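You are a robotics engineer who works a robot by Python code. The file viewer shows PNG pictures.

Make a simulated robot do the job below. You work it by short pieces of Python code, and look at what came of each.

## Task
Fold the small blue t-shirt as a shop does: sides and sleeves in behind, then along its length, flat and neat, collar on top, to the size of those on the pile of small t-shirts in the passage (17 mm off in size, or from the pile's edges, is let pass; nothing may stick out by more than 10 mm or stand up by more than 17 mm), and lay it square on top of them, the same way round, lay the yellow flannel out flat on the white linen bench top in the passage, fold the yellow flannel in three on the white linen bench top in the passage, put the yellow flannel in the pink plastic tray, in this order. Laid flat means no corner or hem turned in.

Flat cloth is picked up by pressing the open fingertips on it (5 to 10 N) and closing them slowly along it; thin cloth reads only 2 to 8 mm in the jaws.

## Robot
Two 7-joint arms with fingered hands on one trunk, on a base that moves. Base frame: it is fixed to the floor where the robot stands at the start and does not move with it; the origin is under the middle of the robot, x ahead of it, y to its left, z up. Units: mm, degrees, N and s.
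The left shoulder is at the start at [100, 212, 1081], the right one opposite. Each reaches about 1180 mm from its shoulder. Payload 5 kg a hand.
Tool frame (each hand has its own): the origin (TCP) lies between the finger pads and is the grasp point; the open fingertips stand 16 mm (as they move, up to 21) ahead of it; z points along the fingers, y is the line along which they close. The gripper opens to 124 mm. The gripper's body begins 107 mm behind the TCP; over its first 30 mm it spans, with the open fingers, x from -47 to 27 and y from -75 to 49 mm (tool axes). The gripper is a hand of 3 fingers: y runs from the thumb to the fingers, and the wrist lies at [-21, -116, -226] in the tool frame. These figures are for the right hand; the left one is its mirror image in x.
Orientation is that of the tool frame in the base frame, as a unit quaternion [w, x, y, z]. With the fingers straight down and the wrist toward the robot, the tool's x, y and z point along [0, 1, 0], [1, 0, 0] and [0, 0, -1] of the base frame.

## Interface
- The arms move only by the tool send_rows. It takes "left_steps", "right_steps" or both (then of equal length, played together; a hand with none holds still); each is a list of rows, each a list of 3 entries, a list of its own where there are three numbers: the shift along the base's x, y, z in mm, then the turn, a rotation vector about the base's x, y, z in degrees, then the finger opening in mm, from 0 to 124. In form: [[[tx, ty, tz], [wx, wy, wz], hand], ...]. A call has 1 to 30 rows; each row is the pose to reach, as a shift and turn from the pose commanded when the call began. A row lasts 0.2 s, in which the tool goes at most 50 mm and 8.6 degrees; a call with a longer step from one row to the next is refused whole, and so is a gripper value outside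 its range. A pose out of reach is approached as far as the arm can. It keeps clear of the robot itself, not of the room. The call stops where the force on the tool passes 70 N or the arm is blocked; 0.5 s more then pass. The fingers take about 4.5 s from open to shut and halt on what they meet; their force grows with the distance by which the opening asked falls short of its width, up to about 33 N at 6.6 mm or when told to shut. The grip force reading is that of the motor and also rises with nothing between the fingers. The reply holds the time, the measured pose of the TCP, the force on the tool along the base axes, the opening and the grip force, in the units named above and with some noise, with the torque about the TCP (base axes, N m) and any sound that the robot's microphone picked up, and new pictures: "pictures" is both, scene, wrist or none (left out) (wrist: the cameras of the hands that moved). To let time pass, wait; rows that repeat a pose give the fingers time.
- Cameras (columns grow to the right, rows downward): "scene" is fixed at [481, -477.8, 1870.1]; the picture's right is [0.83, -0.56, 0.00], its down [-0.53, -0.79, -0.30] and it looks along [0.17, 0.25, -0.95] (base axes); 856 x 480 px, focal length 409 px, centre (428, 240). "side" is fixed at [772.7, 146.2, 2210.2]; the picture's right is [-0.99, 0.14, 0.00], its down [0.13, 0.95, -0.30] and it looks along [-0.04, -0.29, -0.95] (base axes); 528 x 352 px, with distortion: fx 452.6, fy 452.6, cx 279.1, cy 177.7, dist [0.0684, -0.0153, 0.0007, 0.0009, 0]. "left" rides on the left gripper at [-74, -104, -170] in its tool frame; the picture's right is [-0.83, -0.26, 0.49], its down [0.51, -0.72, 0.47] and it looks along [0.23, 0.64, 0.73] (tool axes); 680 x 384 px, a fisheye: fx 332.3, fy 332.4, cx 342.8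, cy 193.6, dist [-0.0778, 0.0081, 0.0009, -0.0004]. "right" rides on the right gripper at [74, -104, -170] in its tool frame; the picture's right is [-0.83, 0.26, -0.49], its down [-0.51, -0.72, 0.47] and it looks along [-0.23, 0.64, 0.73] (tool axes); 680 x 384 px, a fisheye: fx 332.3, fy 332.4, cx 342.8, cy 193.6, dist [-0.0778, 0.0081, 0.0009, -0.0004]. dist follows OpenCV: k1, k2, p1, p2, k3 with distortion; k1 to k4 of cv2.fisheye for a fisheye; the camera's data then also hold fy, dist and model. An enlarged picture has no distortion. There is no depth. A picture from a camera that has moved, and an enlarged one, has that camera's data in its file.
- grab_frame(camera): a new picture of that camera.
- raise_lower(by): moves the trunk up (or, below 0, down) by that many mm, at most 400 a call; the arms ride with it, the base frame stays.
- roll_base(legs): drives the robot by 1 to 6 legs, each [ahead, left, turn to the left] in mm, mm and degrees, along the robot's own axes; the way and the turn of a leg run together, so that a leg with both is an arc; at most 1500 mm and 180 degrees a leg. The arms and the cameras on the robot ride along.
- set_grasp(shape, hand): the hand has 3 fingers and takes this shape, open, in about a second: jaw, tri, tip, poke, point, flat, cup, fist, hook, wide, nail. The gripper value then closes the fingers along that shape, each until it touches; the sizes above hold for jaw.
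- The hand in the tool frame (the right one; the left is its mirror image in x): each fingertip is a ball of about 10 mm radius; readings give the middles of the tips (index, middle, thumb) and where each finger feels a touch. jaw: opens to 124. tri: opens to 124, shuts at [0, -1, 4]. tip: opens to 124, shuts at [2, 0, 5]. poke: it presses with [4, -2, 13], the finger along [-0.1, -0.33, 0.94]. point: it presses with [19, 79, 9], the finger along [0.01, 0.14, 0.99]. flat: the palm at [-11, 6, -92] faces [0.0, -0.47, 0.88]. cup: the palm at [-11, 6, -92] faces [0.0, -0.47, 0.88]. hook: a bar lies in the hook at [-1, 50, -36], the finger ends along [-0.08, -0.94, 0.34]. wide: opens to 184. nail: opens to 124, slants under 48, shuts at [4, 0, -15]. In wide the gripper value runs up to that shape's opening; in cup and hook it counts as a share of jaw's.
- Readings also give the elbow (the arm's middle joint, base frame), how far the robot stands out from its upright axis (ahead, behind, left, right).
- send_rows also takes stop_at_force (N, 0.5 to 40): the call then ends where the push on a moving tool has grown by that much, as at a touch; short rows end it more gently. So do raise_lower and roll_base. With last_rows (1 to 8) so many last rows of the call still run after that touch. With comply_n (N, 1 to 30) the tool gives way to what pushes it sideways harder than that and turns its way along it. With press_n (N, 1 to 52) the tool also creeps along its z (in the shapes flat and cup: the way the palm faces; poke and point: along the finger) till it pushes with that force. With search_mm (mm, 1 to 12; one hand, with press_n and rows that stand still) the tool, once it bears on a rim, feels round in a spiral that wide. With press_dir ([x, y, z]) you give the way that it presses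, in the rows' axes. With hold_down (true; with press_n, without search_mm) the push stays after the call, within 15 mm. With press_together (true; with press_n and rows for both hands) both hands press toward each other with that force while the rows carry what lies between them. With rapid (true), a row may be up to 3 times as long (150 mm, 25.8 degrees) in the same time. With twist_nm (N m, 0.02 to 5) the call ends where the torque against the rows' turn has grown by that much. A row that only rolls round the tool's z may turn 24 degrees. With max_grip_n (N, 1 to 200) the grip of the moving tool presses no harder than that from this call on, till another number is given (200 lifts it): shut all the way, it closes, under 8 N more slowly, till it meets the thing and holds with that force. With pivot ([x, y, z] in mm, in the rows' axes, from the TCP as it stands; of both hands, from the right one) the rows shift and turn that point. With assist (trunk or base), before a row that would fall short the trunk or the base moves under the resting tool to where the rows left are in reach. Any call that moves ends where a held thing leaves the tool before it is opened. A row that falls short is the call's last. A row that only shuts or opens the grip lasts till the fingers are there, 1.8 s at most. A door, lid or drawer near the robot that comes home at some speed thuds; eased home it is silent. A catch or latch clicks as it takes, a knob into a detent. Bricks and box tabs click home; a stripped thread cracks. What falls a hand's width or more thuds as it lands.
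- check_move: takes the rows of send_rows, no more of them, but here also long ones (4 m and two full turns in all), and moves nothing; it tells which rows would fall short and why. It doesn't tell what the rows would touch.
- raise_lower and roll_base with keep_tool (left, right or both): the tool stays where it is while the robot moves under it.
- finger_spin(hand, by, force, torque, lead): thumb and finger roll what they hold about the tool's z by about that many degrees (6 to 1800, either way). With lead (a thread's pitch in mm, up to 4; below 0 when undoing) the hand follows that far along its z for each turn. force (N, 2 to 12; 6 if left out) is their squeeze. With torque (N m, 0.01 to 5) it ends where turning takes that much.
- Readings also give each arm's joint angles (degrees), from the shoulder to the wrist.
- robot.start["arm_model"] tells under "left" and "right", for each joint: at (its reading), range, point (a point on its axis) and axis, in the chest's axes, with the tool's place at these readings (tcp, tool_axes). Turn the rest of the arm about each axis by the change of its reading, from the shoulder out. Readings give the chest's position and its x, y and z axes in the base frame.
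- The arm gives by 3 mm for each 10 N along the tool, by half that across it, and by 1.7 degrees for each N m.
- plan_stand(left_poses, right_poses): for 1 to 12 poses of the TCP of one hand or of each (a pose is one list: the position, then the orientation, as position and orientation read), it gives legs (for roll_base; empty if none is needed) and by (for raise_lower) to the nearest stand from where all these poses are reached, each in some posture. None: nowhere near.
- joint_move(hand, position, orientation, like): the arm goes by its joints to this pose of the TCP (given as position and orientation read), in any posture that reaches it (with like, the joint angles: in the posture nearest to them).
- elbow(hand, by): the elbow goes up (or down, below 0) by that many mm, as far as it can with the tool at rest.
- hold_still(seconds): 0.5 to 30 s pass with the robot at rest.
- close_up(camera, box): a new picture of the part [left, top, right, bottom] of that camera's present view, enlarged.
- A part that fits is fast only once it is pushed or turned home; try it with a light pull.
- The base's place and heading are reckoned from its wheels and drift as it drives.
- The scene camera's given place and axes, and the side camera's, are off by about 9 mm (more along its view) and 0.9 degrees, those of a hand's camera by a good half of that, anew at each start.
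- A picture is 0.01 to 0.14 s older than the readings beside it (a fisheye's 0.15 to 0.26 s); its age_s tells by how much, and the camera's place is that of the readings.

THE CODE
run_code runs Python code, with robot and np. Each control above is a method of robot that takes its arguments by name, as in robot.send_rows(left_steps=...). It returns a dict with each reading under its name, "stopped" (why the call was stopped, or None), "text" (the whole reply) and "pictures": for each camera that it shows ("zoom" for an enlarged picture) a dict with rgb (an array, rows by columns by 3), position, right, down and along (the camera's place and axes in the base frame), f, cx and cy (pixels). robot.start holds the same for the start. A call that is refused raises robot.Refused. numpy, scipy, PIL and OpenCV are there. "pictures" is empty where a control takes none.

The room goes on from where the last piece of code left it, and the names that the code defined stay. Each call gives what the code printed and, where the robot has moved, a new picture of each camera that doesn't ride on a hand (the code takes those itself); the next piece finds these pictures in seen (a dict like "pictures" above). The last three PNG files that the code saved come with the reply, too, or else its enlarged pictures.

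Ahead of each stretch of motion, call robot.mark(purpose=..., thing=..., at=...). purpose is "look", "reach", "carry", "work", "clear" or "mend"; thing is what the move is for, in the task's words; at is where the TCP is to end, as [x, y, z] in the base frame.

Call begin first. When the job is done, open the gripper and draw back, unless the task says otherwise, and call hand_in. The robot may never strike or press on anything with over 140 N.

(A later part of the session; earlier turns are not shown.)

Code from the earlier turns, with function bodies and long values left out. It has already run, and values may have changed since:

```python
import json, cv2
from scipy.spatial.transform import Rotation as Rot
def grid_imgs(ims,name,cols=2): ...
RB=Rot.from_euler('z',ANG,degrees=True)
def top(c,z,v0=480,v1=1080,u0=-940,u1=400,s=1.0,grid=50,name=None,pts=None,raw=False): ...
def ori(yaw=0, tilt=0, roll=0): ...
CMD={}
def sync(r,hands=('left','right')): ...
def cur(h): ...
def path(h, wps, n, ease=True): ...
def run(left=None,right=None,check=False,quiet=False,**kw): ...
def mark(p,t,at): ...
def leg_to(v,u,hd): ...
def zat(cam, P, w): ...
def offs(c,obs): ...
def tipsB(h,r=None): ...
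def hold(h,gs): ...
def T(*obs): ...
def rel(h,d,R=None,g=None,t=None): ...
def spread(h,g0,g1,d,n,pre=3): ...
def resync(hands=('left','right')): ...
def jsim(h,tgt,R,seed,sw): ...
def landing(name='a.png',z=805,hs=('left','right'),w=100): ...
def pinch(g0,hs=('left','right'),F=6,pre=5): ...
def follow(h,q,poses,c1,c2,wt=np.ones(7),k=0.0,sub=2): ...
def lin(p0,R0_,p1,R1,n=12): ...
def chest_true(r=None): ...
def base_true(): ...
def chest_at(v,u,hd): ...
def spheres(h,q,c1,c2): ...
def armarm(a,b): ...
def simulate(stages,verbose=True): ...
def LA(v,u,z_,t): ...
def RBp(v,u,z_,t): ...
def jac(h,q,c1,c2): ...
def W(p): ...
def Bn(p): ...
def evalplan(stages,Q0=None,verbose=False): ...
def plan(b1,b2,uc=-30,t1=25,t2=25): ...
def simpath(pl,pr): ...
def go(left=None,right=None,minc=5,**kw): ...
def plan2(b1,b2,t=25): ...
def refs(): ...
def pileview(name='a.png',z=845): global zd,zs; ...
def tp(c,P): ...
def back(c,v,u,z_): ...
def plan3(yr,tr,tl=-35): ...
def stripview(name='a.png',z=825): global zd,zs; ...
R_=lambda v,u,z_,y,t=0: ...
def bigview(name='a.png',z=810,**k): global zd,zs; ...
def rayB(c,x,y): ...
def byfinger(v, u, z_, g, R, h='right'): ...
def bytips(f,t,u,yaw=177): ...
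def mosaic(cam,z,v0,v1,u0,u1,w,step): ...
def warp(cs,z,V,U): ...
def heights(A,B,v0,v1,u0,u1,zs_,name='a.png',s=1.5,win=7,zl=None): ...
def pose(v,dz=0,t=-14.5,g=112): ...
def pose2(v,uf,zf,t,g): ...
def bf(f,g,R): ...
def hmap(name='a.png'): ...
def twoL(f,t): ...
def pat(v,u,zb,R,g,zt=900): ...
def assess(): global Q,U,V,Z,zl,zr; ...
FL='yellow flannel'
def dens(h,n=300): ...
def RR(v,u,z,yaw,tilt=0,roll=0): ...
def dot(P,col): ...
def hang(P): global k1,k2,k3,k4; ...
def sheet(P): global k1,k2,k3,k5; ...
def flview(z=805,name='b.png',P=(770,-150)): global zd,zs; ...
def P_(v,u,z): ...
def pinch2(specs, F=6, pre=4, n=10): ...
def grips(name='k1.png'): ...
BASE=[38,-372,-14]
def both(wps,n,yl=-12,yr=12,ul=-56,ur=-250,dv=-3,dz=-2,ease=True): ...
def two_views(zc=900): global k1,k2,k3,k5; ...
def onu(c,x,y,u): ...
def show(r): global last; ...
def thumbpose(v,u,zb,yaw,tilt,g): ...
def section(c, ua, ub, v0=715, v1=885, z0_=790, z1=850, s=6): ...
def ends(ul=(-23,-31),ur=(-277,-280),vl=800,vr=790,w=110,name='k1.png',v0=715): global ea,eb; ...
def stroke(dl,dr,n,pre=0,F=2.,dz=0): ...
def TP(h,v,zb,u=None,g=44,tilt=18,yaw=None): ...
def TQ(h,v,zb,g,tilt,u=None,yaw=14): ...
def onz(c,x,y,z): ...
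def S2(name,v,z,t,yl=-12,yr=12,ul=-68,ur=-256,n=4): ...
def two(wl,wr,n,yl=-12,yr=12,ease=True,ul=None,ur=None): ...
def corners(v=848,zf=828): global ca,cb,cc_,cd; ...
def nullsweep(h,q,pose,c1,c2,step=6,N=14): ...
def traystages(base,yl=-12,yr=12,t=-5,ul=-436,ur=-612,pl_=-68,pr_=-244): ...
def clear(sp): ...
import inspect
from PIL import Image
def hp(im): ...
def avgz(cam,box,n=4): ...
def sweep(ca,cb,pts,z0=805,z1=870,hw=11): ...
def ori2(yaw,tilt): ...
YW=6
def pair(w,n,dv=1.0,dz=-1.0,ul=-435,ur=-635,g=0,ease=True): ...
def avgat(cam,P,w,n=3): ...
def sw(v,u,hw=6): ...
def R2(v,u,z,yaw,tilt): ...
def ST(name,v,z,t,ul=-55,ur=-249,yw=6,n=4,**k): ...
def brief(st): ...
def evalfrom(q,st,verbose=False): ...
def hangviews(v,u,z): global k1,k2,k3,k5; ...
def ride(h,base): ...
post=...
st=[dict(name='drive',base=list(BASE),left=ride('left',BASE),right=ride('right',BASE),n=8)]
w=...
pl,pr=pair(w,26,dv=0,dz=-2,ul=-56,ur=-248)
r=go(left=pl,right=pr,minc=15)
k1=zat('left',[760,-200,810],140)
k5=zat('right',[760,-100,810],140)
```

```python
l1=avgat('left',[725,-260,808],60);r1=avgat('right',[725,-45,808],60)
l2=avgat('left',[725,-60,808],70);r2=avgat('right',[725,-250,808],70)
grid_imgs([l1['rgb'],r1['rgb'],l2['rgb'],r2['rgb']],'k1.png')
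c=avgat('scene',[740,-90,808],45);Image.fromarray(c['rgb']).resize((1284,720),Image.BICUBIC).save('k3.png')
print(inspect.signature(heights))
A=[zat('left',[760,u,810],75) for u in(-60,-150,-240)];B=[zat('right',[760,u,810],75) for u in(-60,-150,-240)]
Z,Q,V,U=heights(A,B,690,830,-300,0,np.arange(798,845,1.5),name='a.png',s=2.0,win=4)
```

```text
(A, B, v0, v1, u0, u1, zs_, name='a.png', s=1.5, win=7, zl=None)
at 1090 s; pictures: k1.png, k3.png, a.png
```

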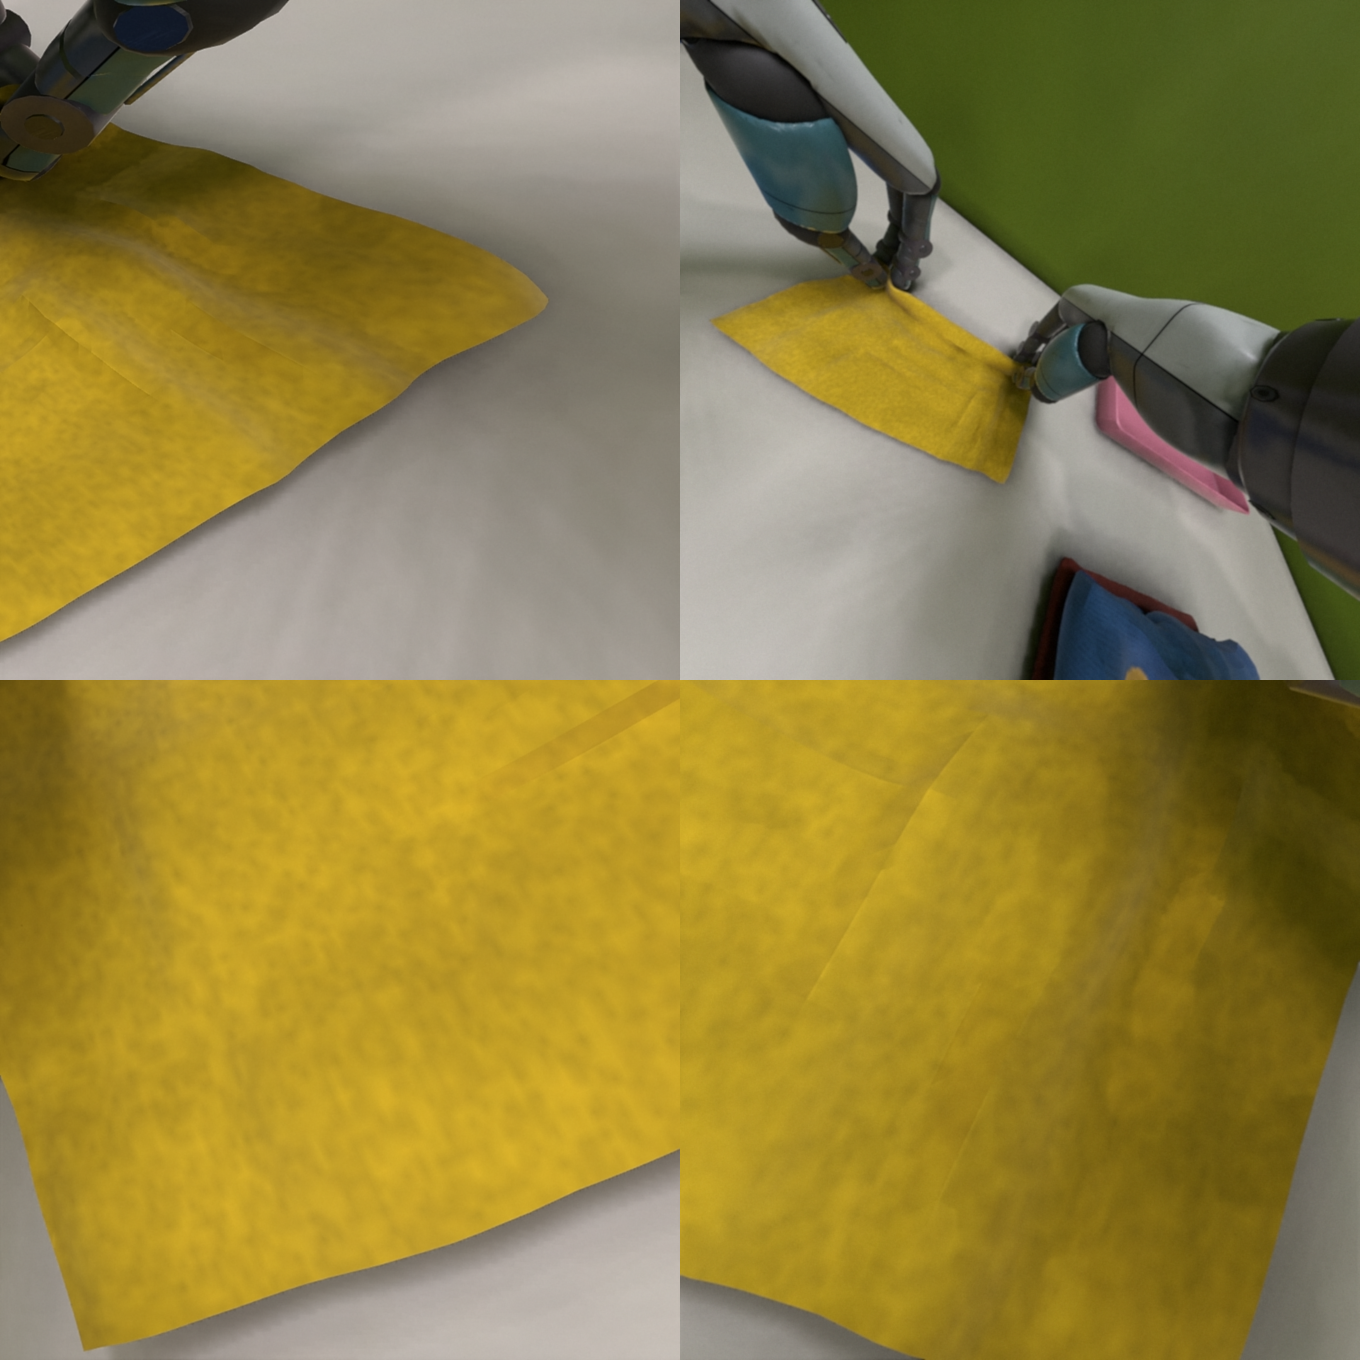

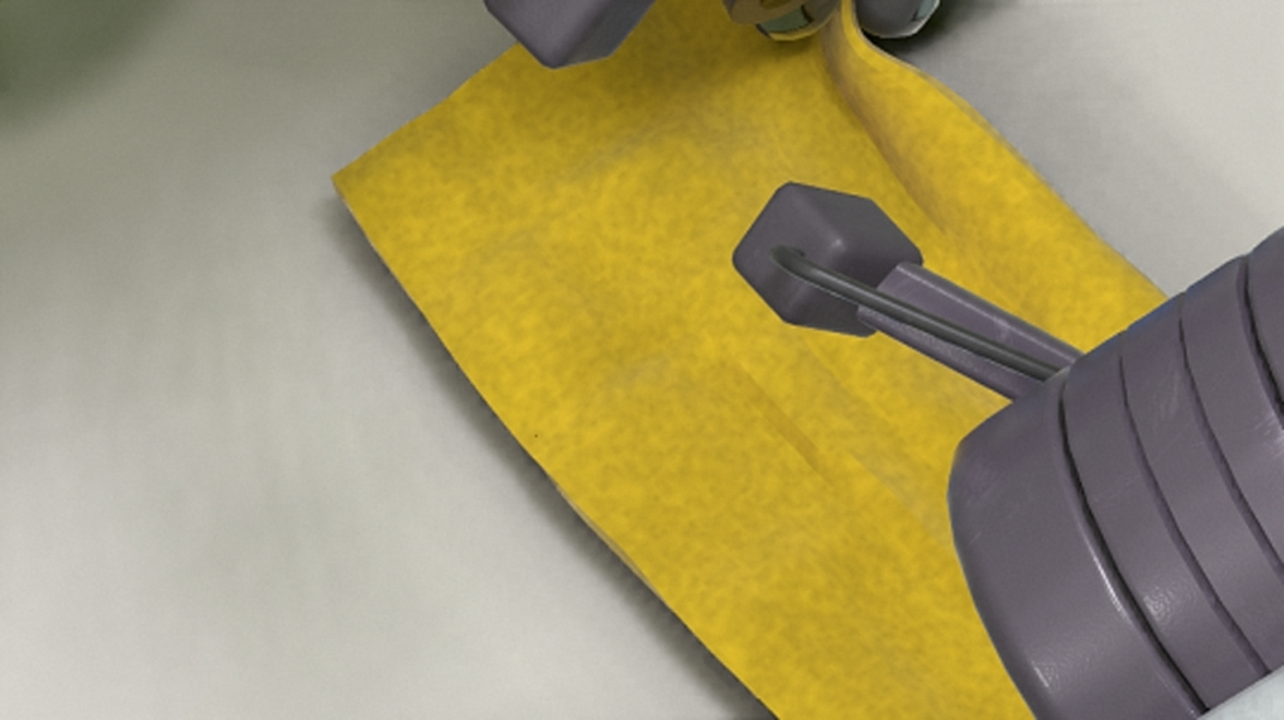

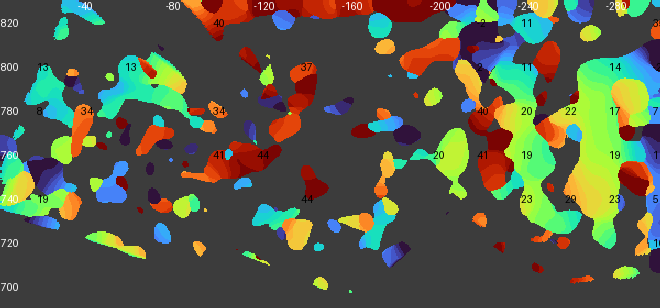

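```python
print('L',T((c,222,119),(l2,85,670),(r1,31,321)),T((c,222,119),(r1,31,321)))
print('R',T((l1,548,298),(r1,323,483)))
zl=avgat('left',[760,-150,815],110);zr=avgat('right',[760,-150,815],110)
def sw2(v,u,hw=8,z0=800,z1=850):
    best=(-1,)
    for z in np.arange(z0,z1,1.5):
        A=hp(top(zl,z,v-22,v+22,u-25,u+25,s=2,raw=True));B=hp(top(zr,z,v-22,v+22,u-25,u+25,s=2,raw=True))
        t=A[44-2*hw:44+2*hw,50-24:50+24];S=B[44-2*hw-16:44+2*hw+16,50-24:50+24]
        m=cv2.matchTemplate(S,t,cv2.TM_CCOEFF_NORMED)[:,0];i=m.argmax()
        if m[i]>best[0]: best=(float(m[i]),z,(i-16)/2)
    return int(best[1]),round(best[0],1),float(best[2])
for v in (795,780,765,750,735,724):
    print(v,[sw2(v,u) for u in (-90,-120,-150,-180,-210)])
```

```text
L (array([718.3, -22.7, 814.6]), [0.9, 2.6, 2.0]) (array([716.9, -23.1, 816.2]), [0.8, 0.8])
R (array([ 716.9, -270.1,  823.1]), [2.9, 2.9])
795 [(818, 0.1, 4.0), (818, 0.9, 4.0), (821, 0.9, 4.0), (822, 0.8, 4.0), (807, 0.3, -6.5)]
780 [(809, 0.3, -4.5), (822, 0.8, 4.0), (821, 0.8, 4.5), (819, 0.9, 4.5), (804, 0.3, 4.0)]
765 [(824, 0.3, 4.5), (822, 0.9, 4.5), (822, 0.9, 4.5), (819, 0.9, 4.5), (822, 0.4, 5.0)]
750 [(821, 0.9, 4.5), (821, 0.9, 4.5), (822, 0.9, 4.5), (818, 0.9, 4.5), (821, 0.8, 5.0)]
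735 [(822, 0.7, 4.0), (821, 0.9, 4.5), (822, 0.9, 5.0), (819, 0.9, 5.0), (821, 0.9, 5.0)]
724 [(810, 0.2, -1.5), (822, 0.9, 4.5), (822, 1.0, 5.0), (821, 1.0, 5.0), (819, 0.6, 5.5)]
at 1090 s; pictures: 3182_zoom.png, 3184_zoom.png, 3186_zoom.png
```

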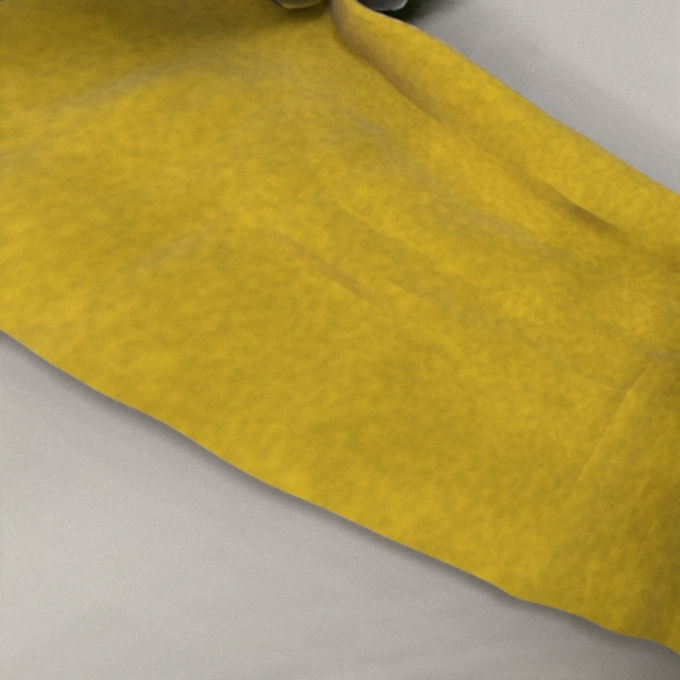

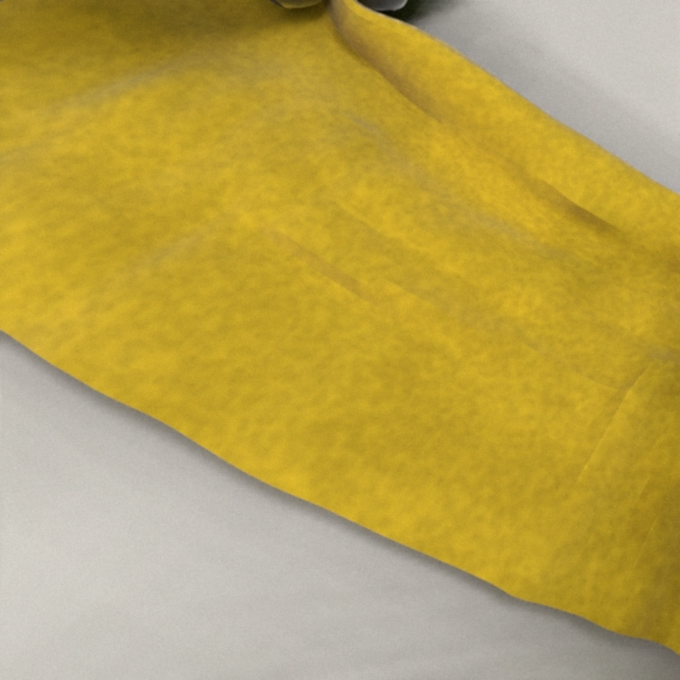

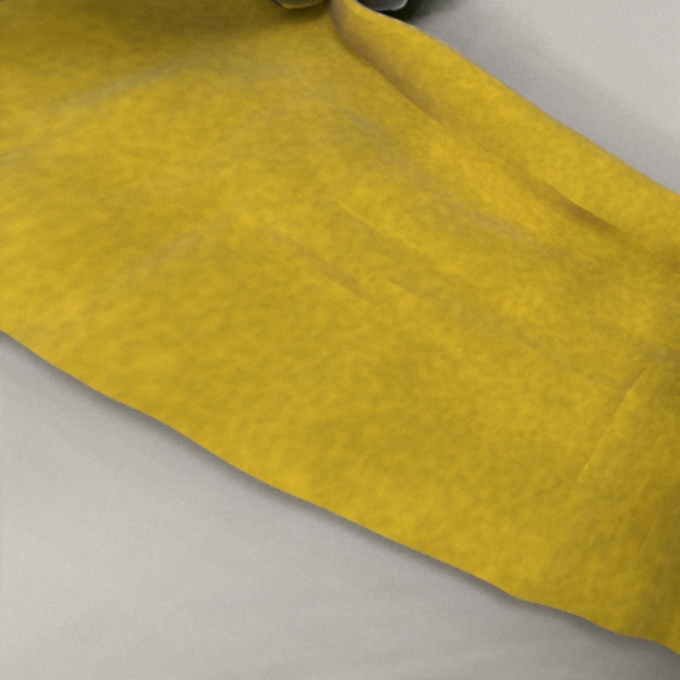

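```python
pl0,Rl,_=cur('left');pr0,Rr,_=cur('right')
G=[7,13,19,24,24]
a={h:[(p+np.array([5*g/24,0,0]),R,float(g)) for g in G] for h,p,R in(('left',pl0,Rl),('right',pr0,Rr))}
mark('mend',FL,[768,-66,840])
r=run(**a,quiet=True)
pl=path('left',[([824,-56,858],Rl,24,1),([795,-62,862],ori2(-YW,-1),14,1.8),([768,-68,845],ori2(-YW,0),6,2.7)],10)
pr=path('right',[([824,-247,856],Rr,24,1),([795,-240,860],ori2(YW,-1),14,1.8),([768,-236,843],ori2(YW,0),6,2.7)],10)
try: r=go(left=pl,right=pr,minc=15)
except RuntimeError as e: print(e)
flview(z=815,P=(770,-150))
c=avgat('scene',[770,-40,810],40);d=avgat('side',[790,-30,810],32)
grid_imgs([c['rgb'],cv2.resize(d['rgb'],(720,480),interpolation=cv2.INTER_CUBIC)],'k3.png')
```

```text
sim left [  8  70  39 126  58 -78  37] err 0 (59, 'elbow/Lwall')
sim right [127  -6 -93  93  55 -77  77] err 0 (87, 'knuck/bench')
sim arm-arm (-5, 'cam/cam')
not run: clearance
at 1091 s; pictures: scene, side, b.png, k3.png
```

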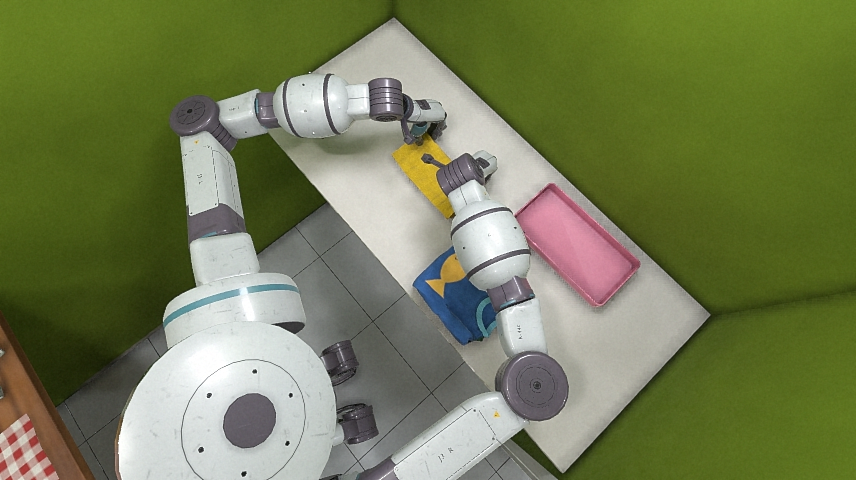

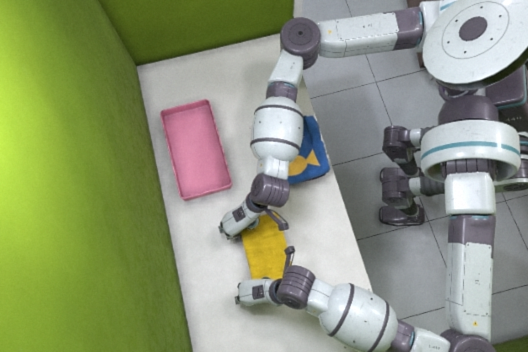

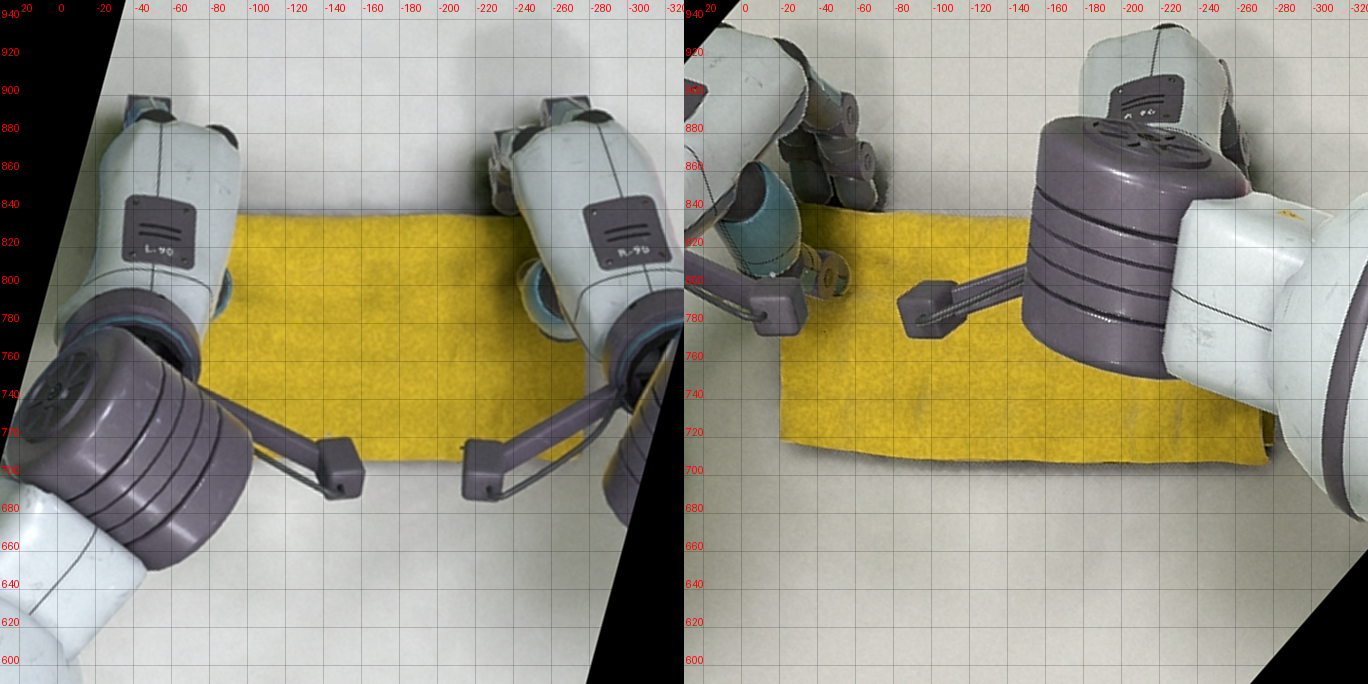

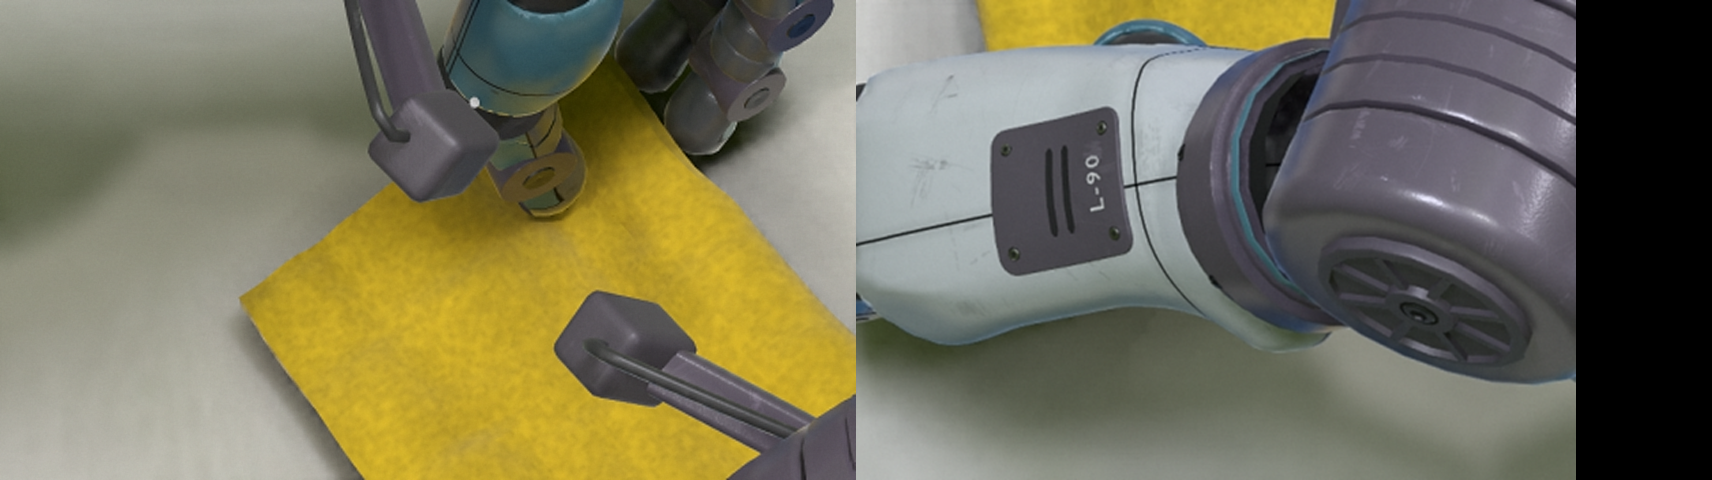

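```python
pl0,Rl,_=cur('left');pr0,Rr,_=cur('right')
tl=lambda v,zb,g=40,t=18:TQ('left',v,zb,g,t,u=-56,yaw=7)
tr=lambda v,zb,g=40,t=18:TQ('right',v,zb,g,t,u=-243,yaw=7)
pl=path('left',[(pl0+[-2,0,32],Rl,28,1),(*tl(770,848,36,12),2),(*tl(747,826),3),(*tl(746,812),3.6)],13)
pr=path('right',[(pr0+[-2,0,32],Rr,28,1),(*tr(768,848,36,12),2),(*tr(745,826),3),(*tr(744,811),3.6)],13)
mark('mend',FL,pl[-1][0])
r=go(left=pl,right=pr,minc=15)
print(tipsB('left').round(),tipsB('right').round())
flview(z=812,P=(770,-150))
k1=zat('left',[770,-235,810],110);k5=zat('right',[770,-65,810],110)
grid_imgs([k1['rgb'],k5['rgb']],'k1.png')
```

```text
sim left [  5  55  41 132  43 -65  32] err 0 (44, 'barrel/bench')
sim right [126  -3 -99 102  32 -75  90] err 0 (68, 'palm/pile')
sim arm-arm (18, 'cam/cam')
t 1094.1 stopped None
  left [774.  -57.8 833.7] F [-0.1 -0.2 -0.5] w 37.8 g 0.1 elb [252. 210. 852.] [  6  55  41 132  43 -65  32]
  right [ 771.8 -239.1  832.1] F [-0.5  0.4 -1.8] w 38.6 g 0.0 elb [ 518. -717. 1026.] [120  -3 -93 102  28 -79  84]
[[802. -71. 838.]
 [805. -47. 838.]
 [746. -55. 820.]] [[ 801. -227.  837.]
 [ 804. -250.  837.]
 [ 743. -243.  819.]]
at 1094 s; pictures: scene, side, b.png, k1.png
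```

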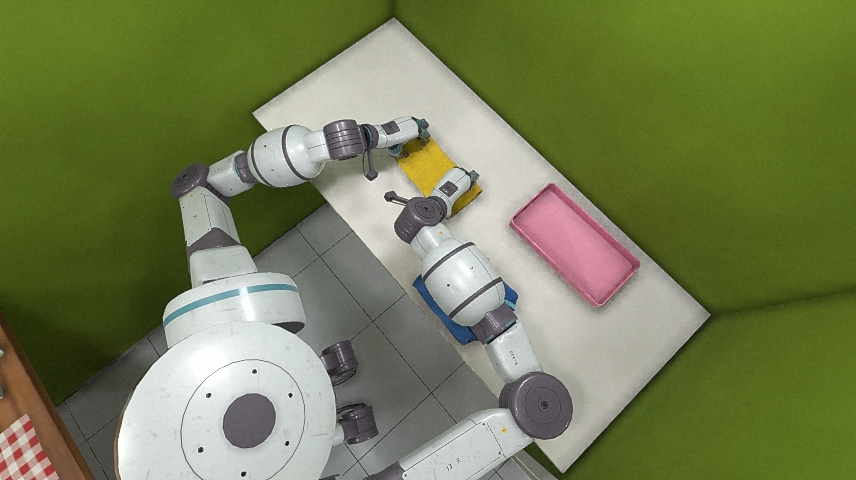

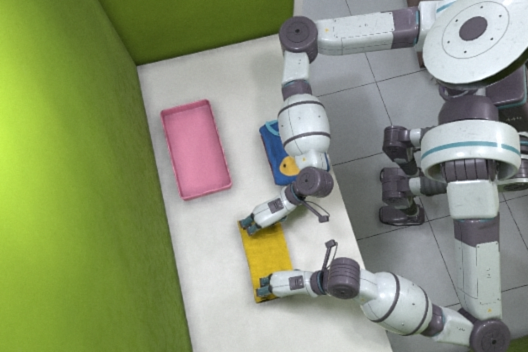

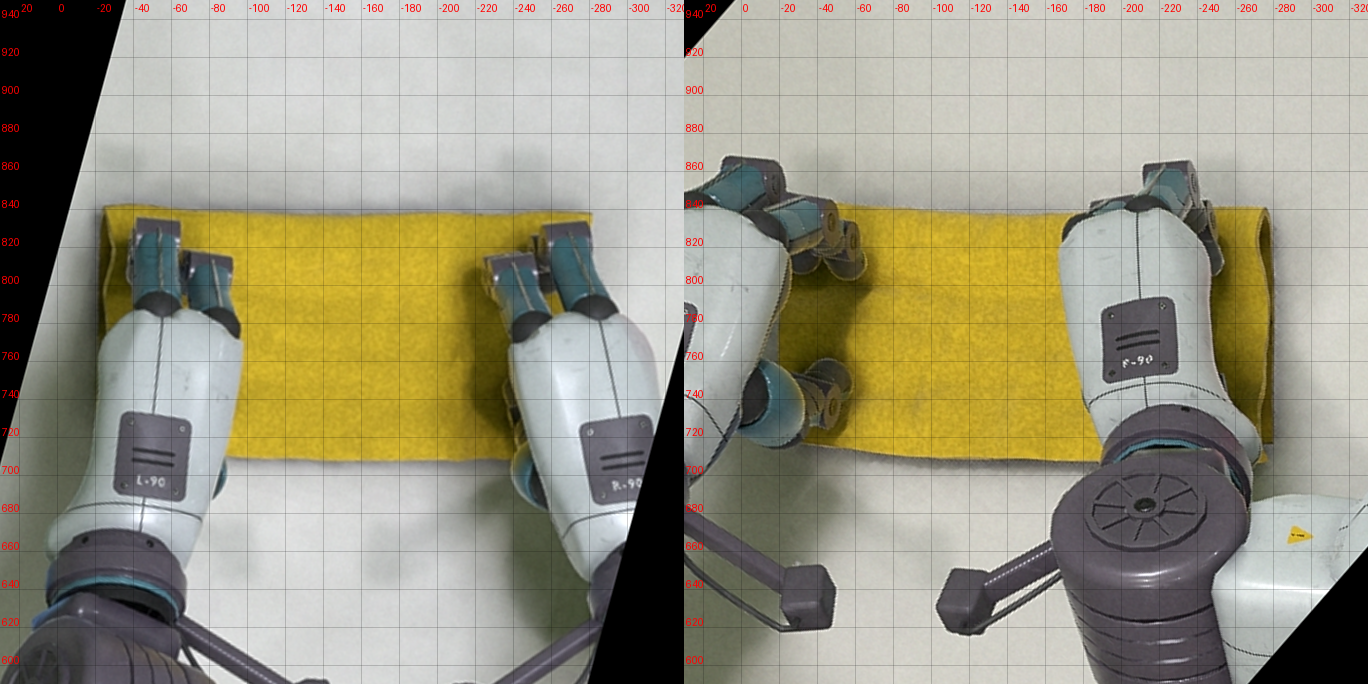

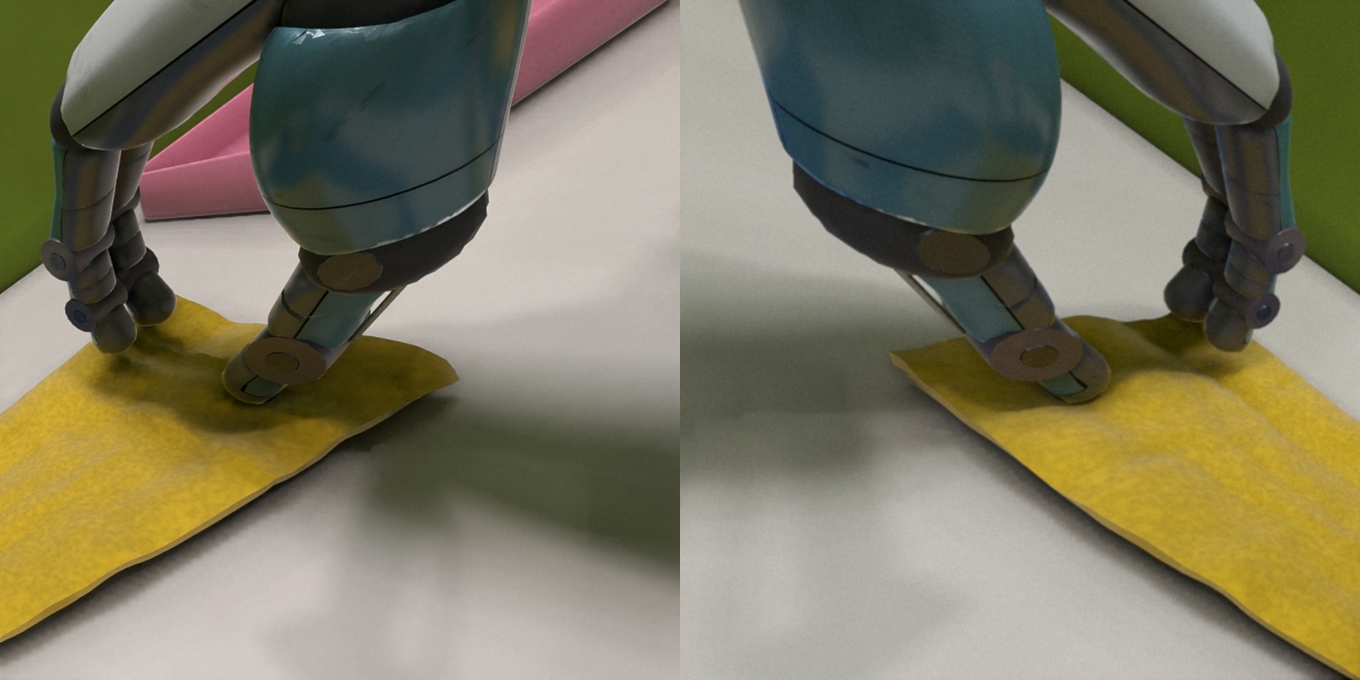

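```python
mark('mend',FL,cur('left')[0]+[50,0,-2])
r=stroke(50,50,6,pre=2,F=1.5,dz=-1.5)
print(tipsB('left').round(),tipsB('right').round())
flview(z=810,P=(790,-150))
k1=zat('left',[790,-235,810],120);k5=zat('right',[790,-65,810],120)
grid_imgs([k1['rgb'],k5['rgb']],'k1.png')
```

```text
t 1096.2 stopped None
  left [823.9 -58.4 830.9] F [-0.1 -0.8  1.2] w 39.1 g 0.0 elb [296. 214. 875.] [ 11  61  35 125  42 -62  33]
  right [ 820.7 -239.   827.7] F [-1.9  0.3  2.7] w 40.5 g 0.1 elb [ 519. -705. 1019.] [119  -4 -92  94  29 -74  79]
[[852. -71. 836.]
 [855. -48. 835.]
 [796. -55. 818.]] [[ 850. -227.  833.]
 [ 853. -250.  832.]
 [ 793. -241.  814.]]
at 1096 s; pictures: scene, side, b.png, k1.png
```

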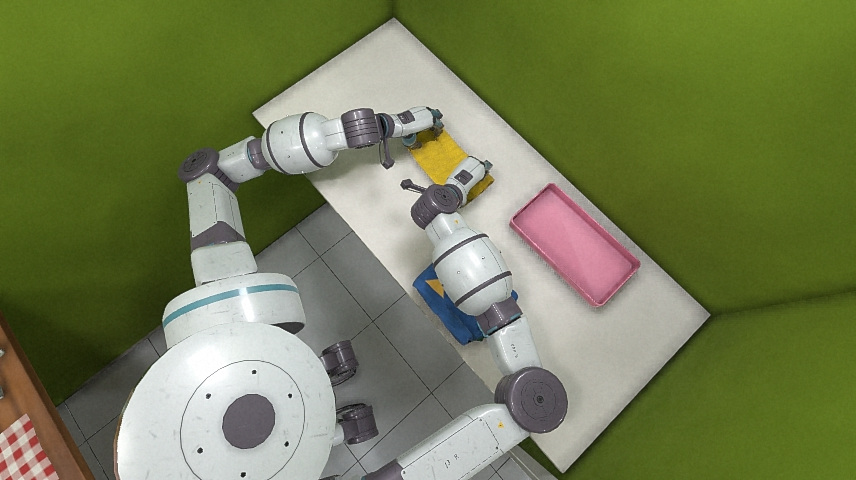

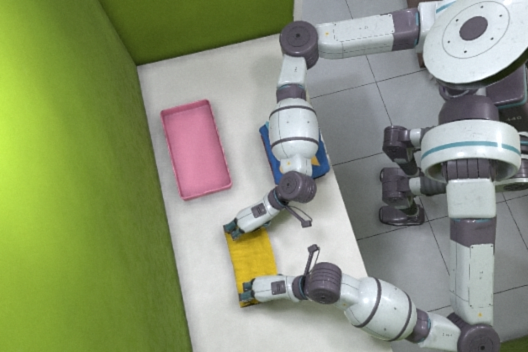

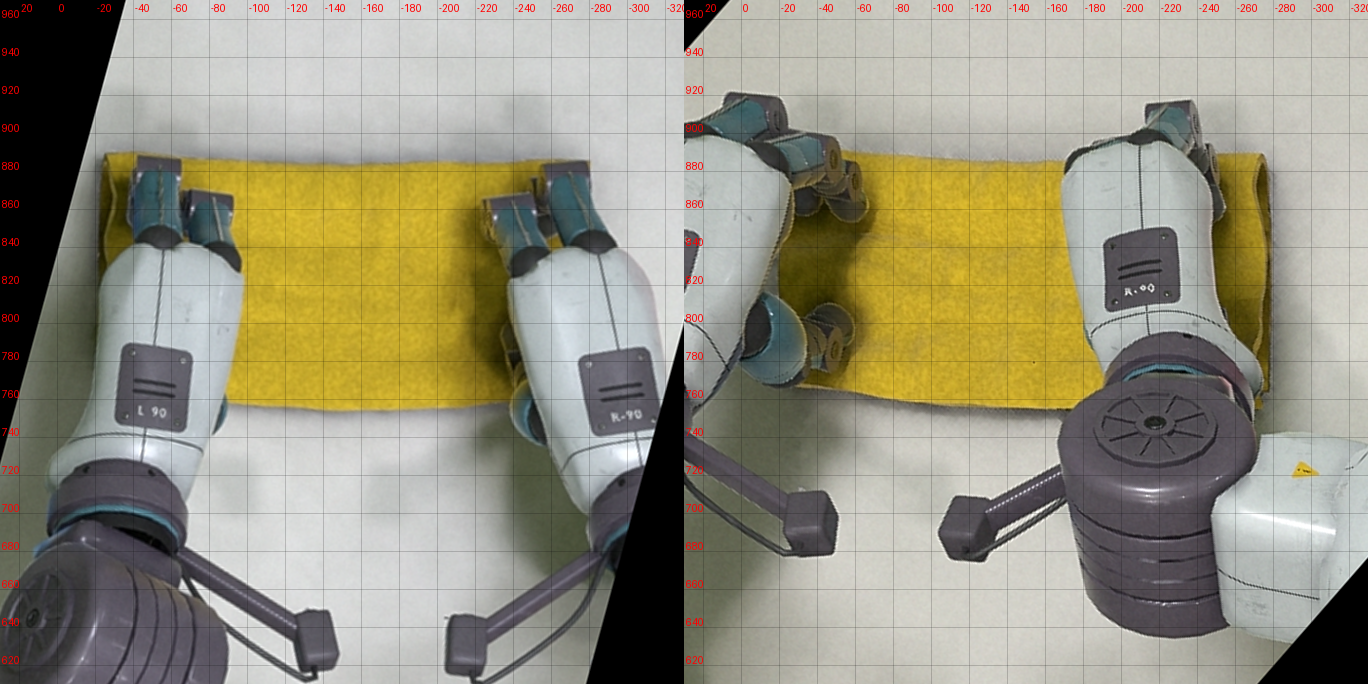

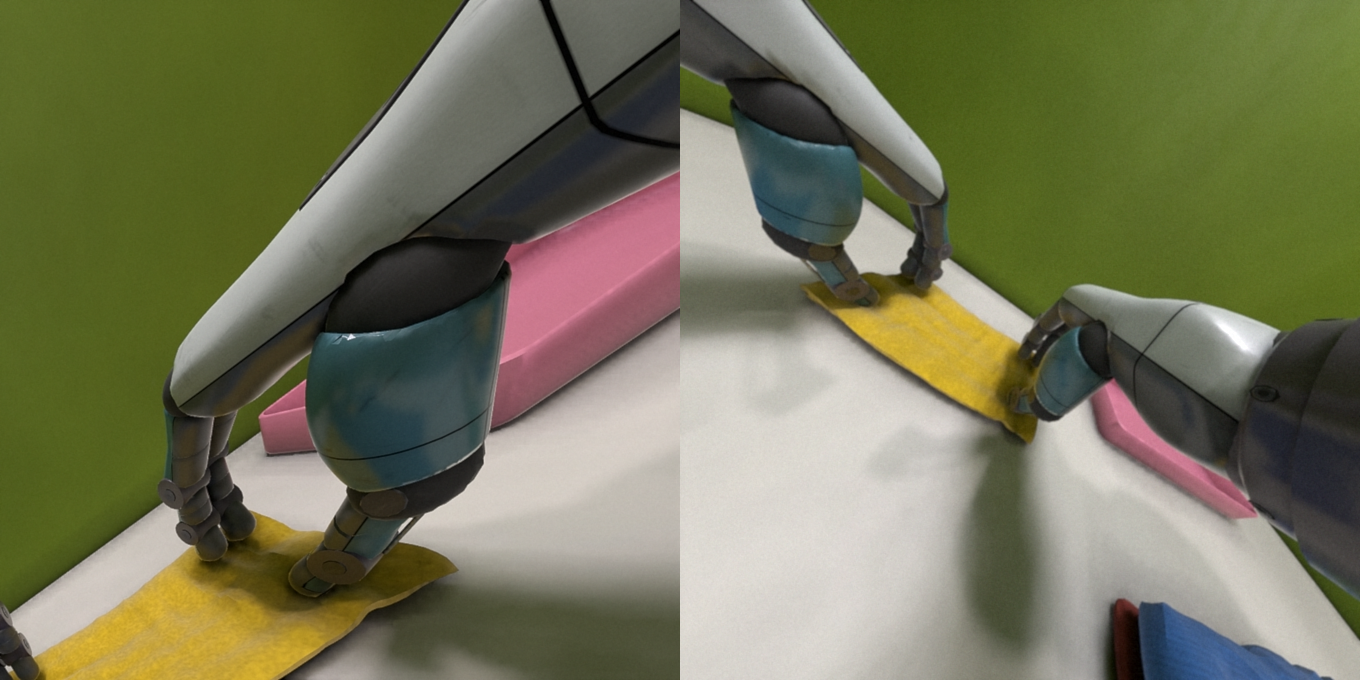

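```python
pl0,Rl,_=cur('left');pr0,Rr,_=cur('right')
pl=path('left',[(pl0+[-6,0,16],ori(-7,15),42,1),([782,-58,845],ori(-7,4),44,2.2),([774,-58,832],ori(-7,1),44,3),([774,-58,822],ori(-7,1),44,3.6)],11)
pr=path('right',[(pr0+[-6,0,16],ori(7,15),42,1),([778,-243,843],ori(7,4),44,2.2),([769,-244,830],ori(7,1),44,3),([769,-244,820],ori(7,1),44,3.6)],11)
mark('mend',FL,pl[-1][0])
r=go(left=pl,right=pr,minc=15)
print(tipsB('left').round(),tipsB('right').round())
k1=avgat('left',[770,-235,810],70);k5=avgat('right',[775,-70,810],70)
grid_imgs([k1['rgb'],k5['rgb']],'k1.png')
c=avgat('scene',[770,-50,810],30);c2=avgat('scene',[790,-265,810],30)
grid_imgs([c['rgb'],c2['rgb']],'k3.png')
```

```text
sim left [  9  67  37 125  56 -76  33] err 0 (46, 'barrel/bench')
sim right [119  -5 -88  94  47 -80  73] err 0 (52, 'barrel/pile')
sim arm-arm (17, 'cam/cam')
t 1098.7 stopped None
  left [774.1 -57.8 821.4] F [0.2 0.3 1.2] w 42.4 g 0.1 elb [314. 228. 914.] [  9  66  37 125  56 -76  33]
  right [ 770.1 -243.9  819.2] F [-0.5 -0.1  0.3] w 44.1 g 0.0 elb [ 521. -703. 1027.] [120  -4 -88  94  47 -80  73]
[[804. -71. 817.]
 [807. -47. 817.]
 [741. -53. 817.]] [[ 801. -233.  815.]
 [ 803. -256.  815.]
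 [ 739. -249.  815.]]
at 1099 s; pictures: scene, side, k1.png, k3.png
```

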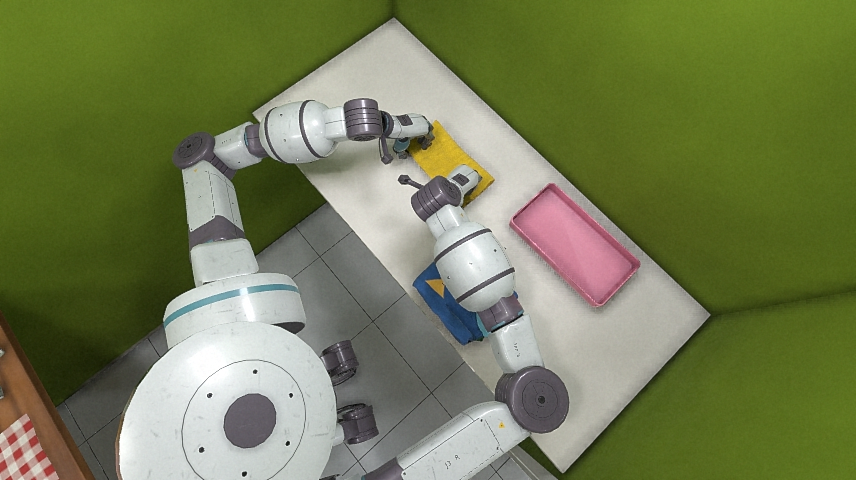

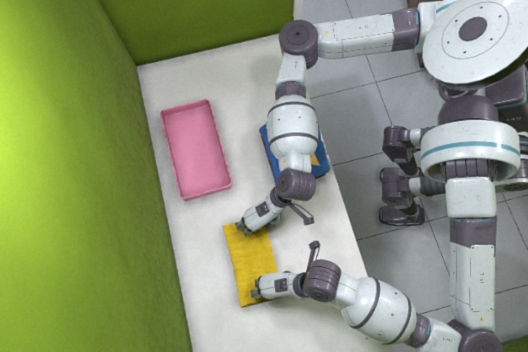

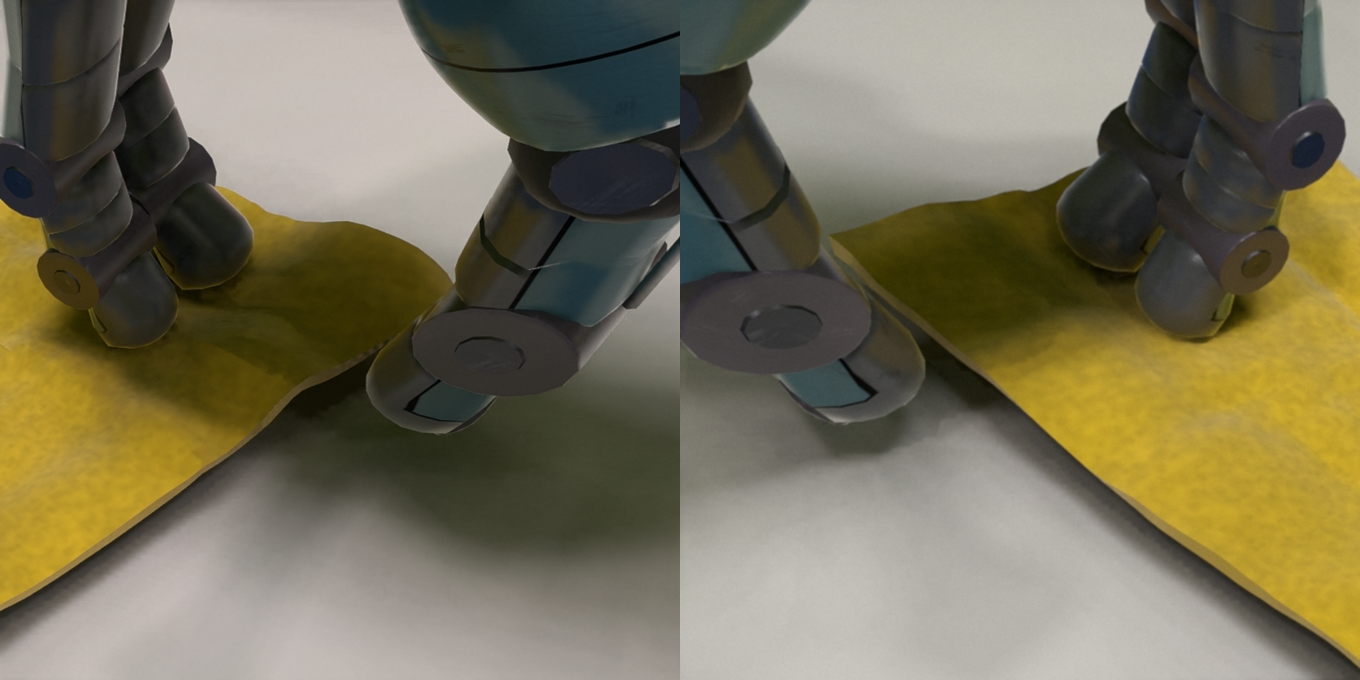

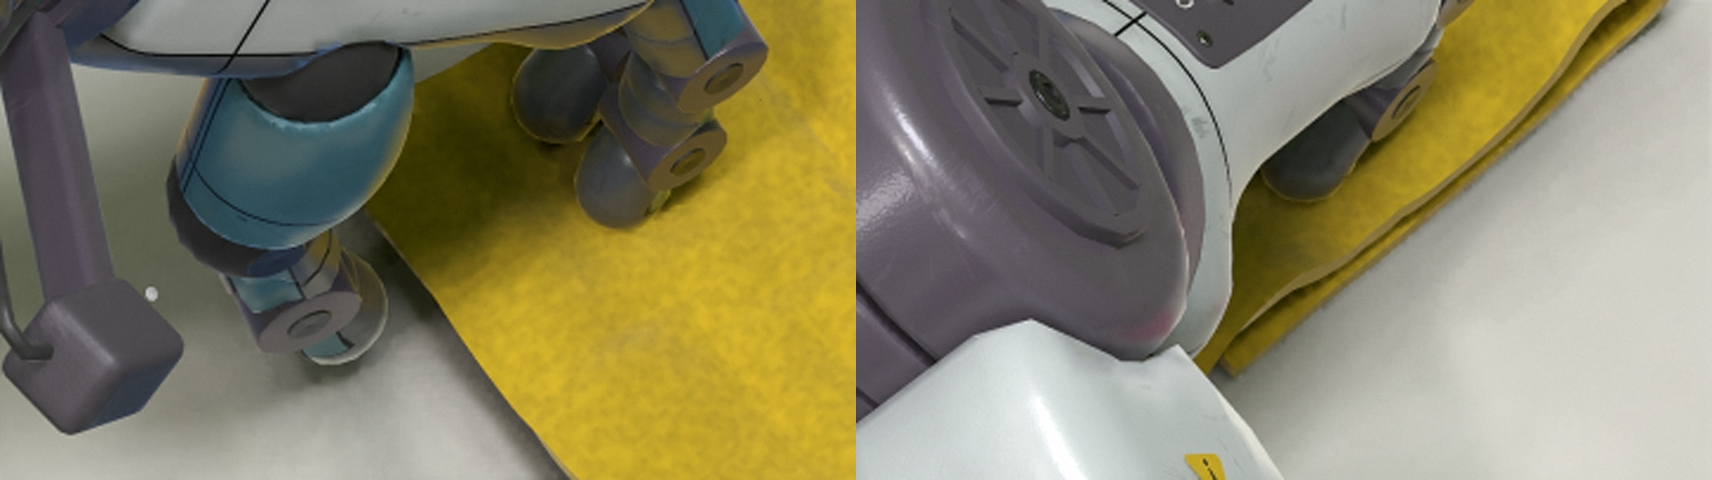

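```python
a={}
for h in('left','right'):
    p,R,g=cur(h); y=RB.inv().apply(R.apply([0,1,0])); y[2]=0
    G=[39,34,29,24,19,14,9,4,0,0,0]; Gm=[44]+G[:-1]
    a[h]=[(p+y*0.5*(44-max(0.5*(gg+gm),3))+[0,0,-0.5],R,float(gg)) for gg,gm in zip(G,Gm)]
mark('mend',FL,a['left'][-1][0])
r=run(**a)
print(tipsB('left').round(),tipsB('right').round())
k1=avgat('left',[785,-235,812],70);k5=avgat('right',[790,-70,812],70)
grid_imgs([k1['rgb'],k5['rgb']],'k1.png')
c=avgat('scene',[785,-50,812],30);c2=avgat('scene',[795,-265,812],30)
grid_imgs([c['rgb'],c2['rgb']],'k3.png')
```

```text
t 1101.4 stopped None
  left [794.2 -60.  820.7] F [0.  0.8 1.3] w 5.3 g 32.6 elb [331. 230. 931.] [ 11  69  34 122  56 -73  34]
  right [ 790.2 -241.5  819.7] F [ 0.1 -0.4  2.9] w 0.0 g 32.5 elb [ 523. -694. 1026.] [120  -6 -88  90  47 -78  71]
[[805. -72. 816.]
 [803. -46. 819.]
 [786. -62. 819.]] [[ 796. -234.  814.]
 [ 798. -257.  814.]
 [ 777. -242.  816.]]
at 1102 s; pictures: scene, side, k1.png, k3.png
```

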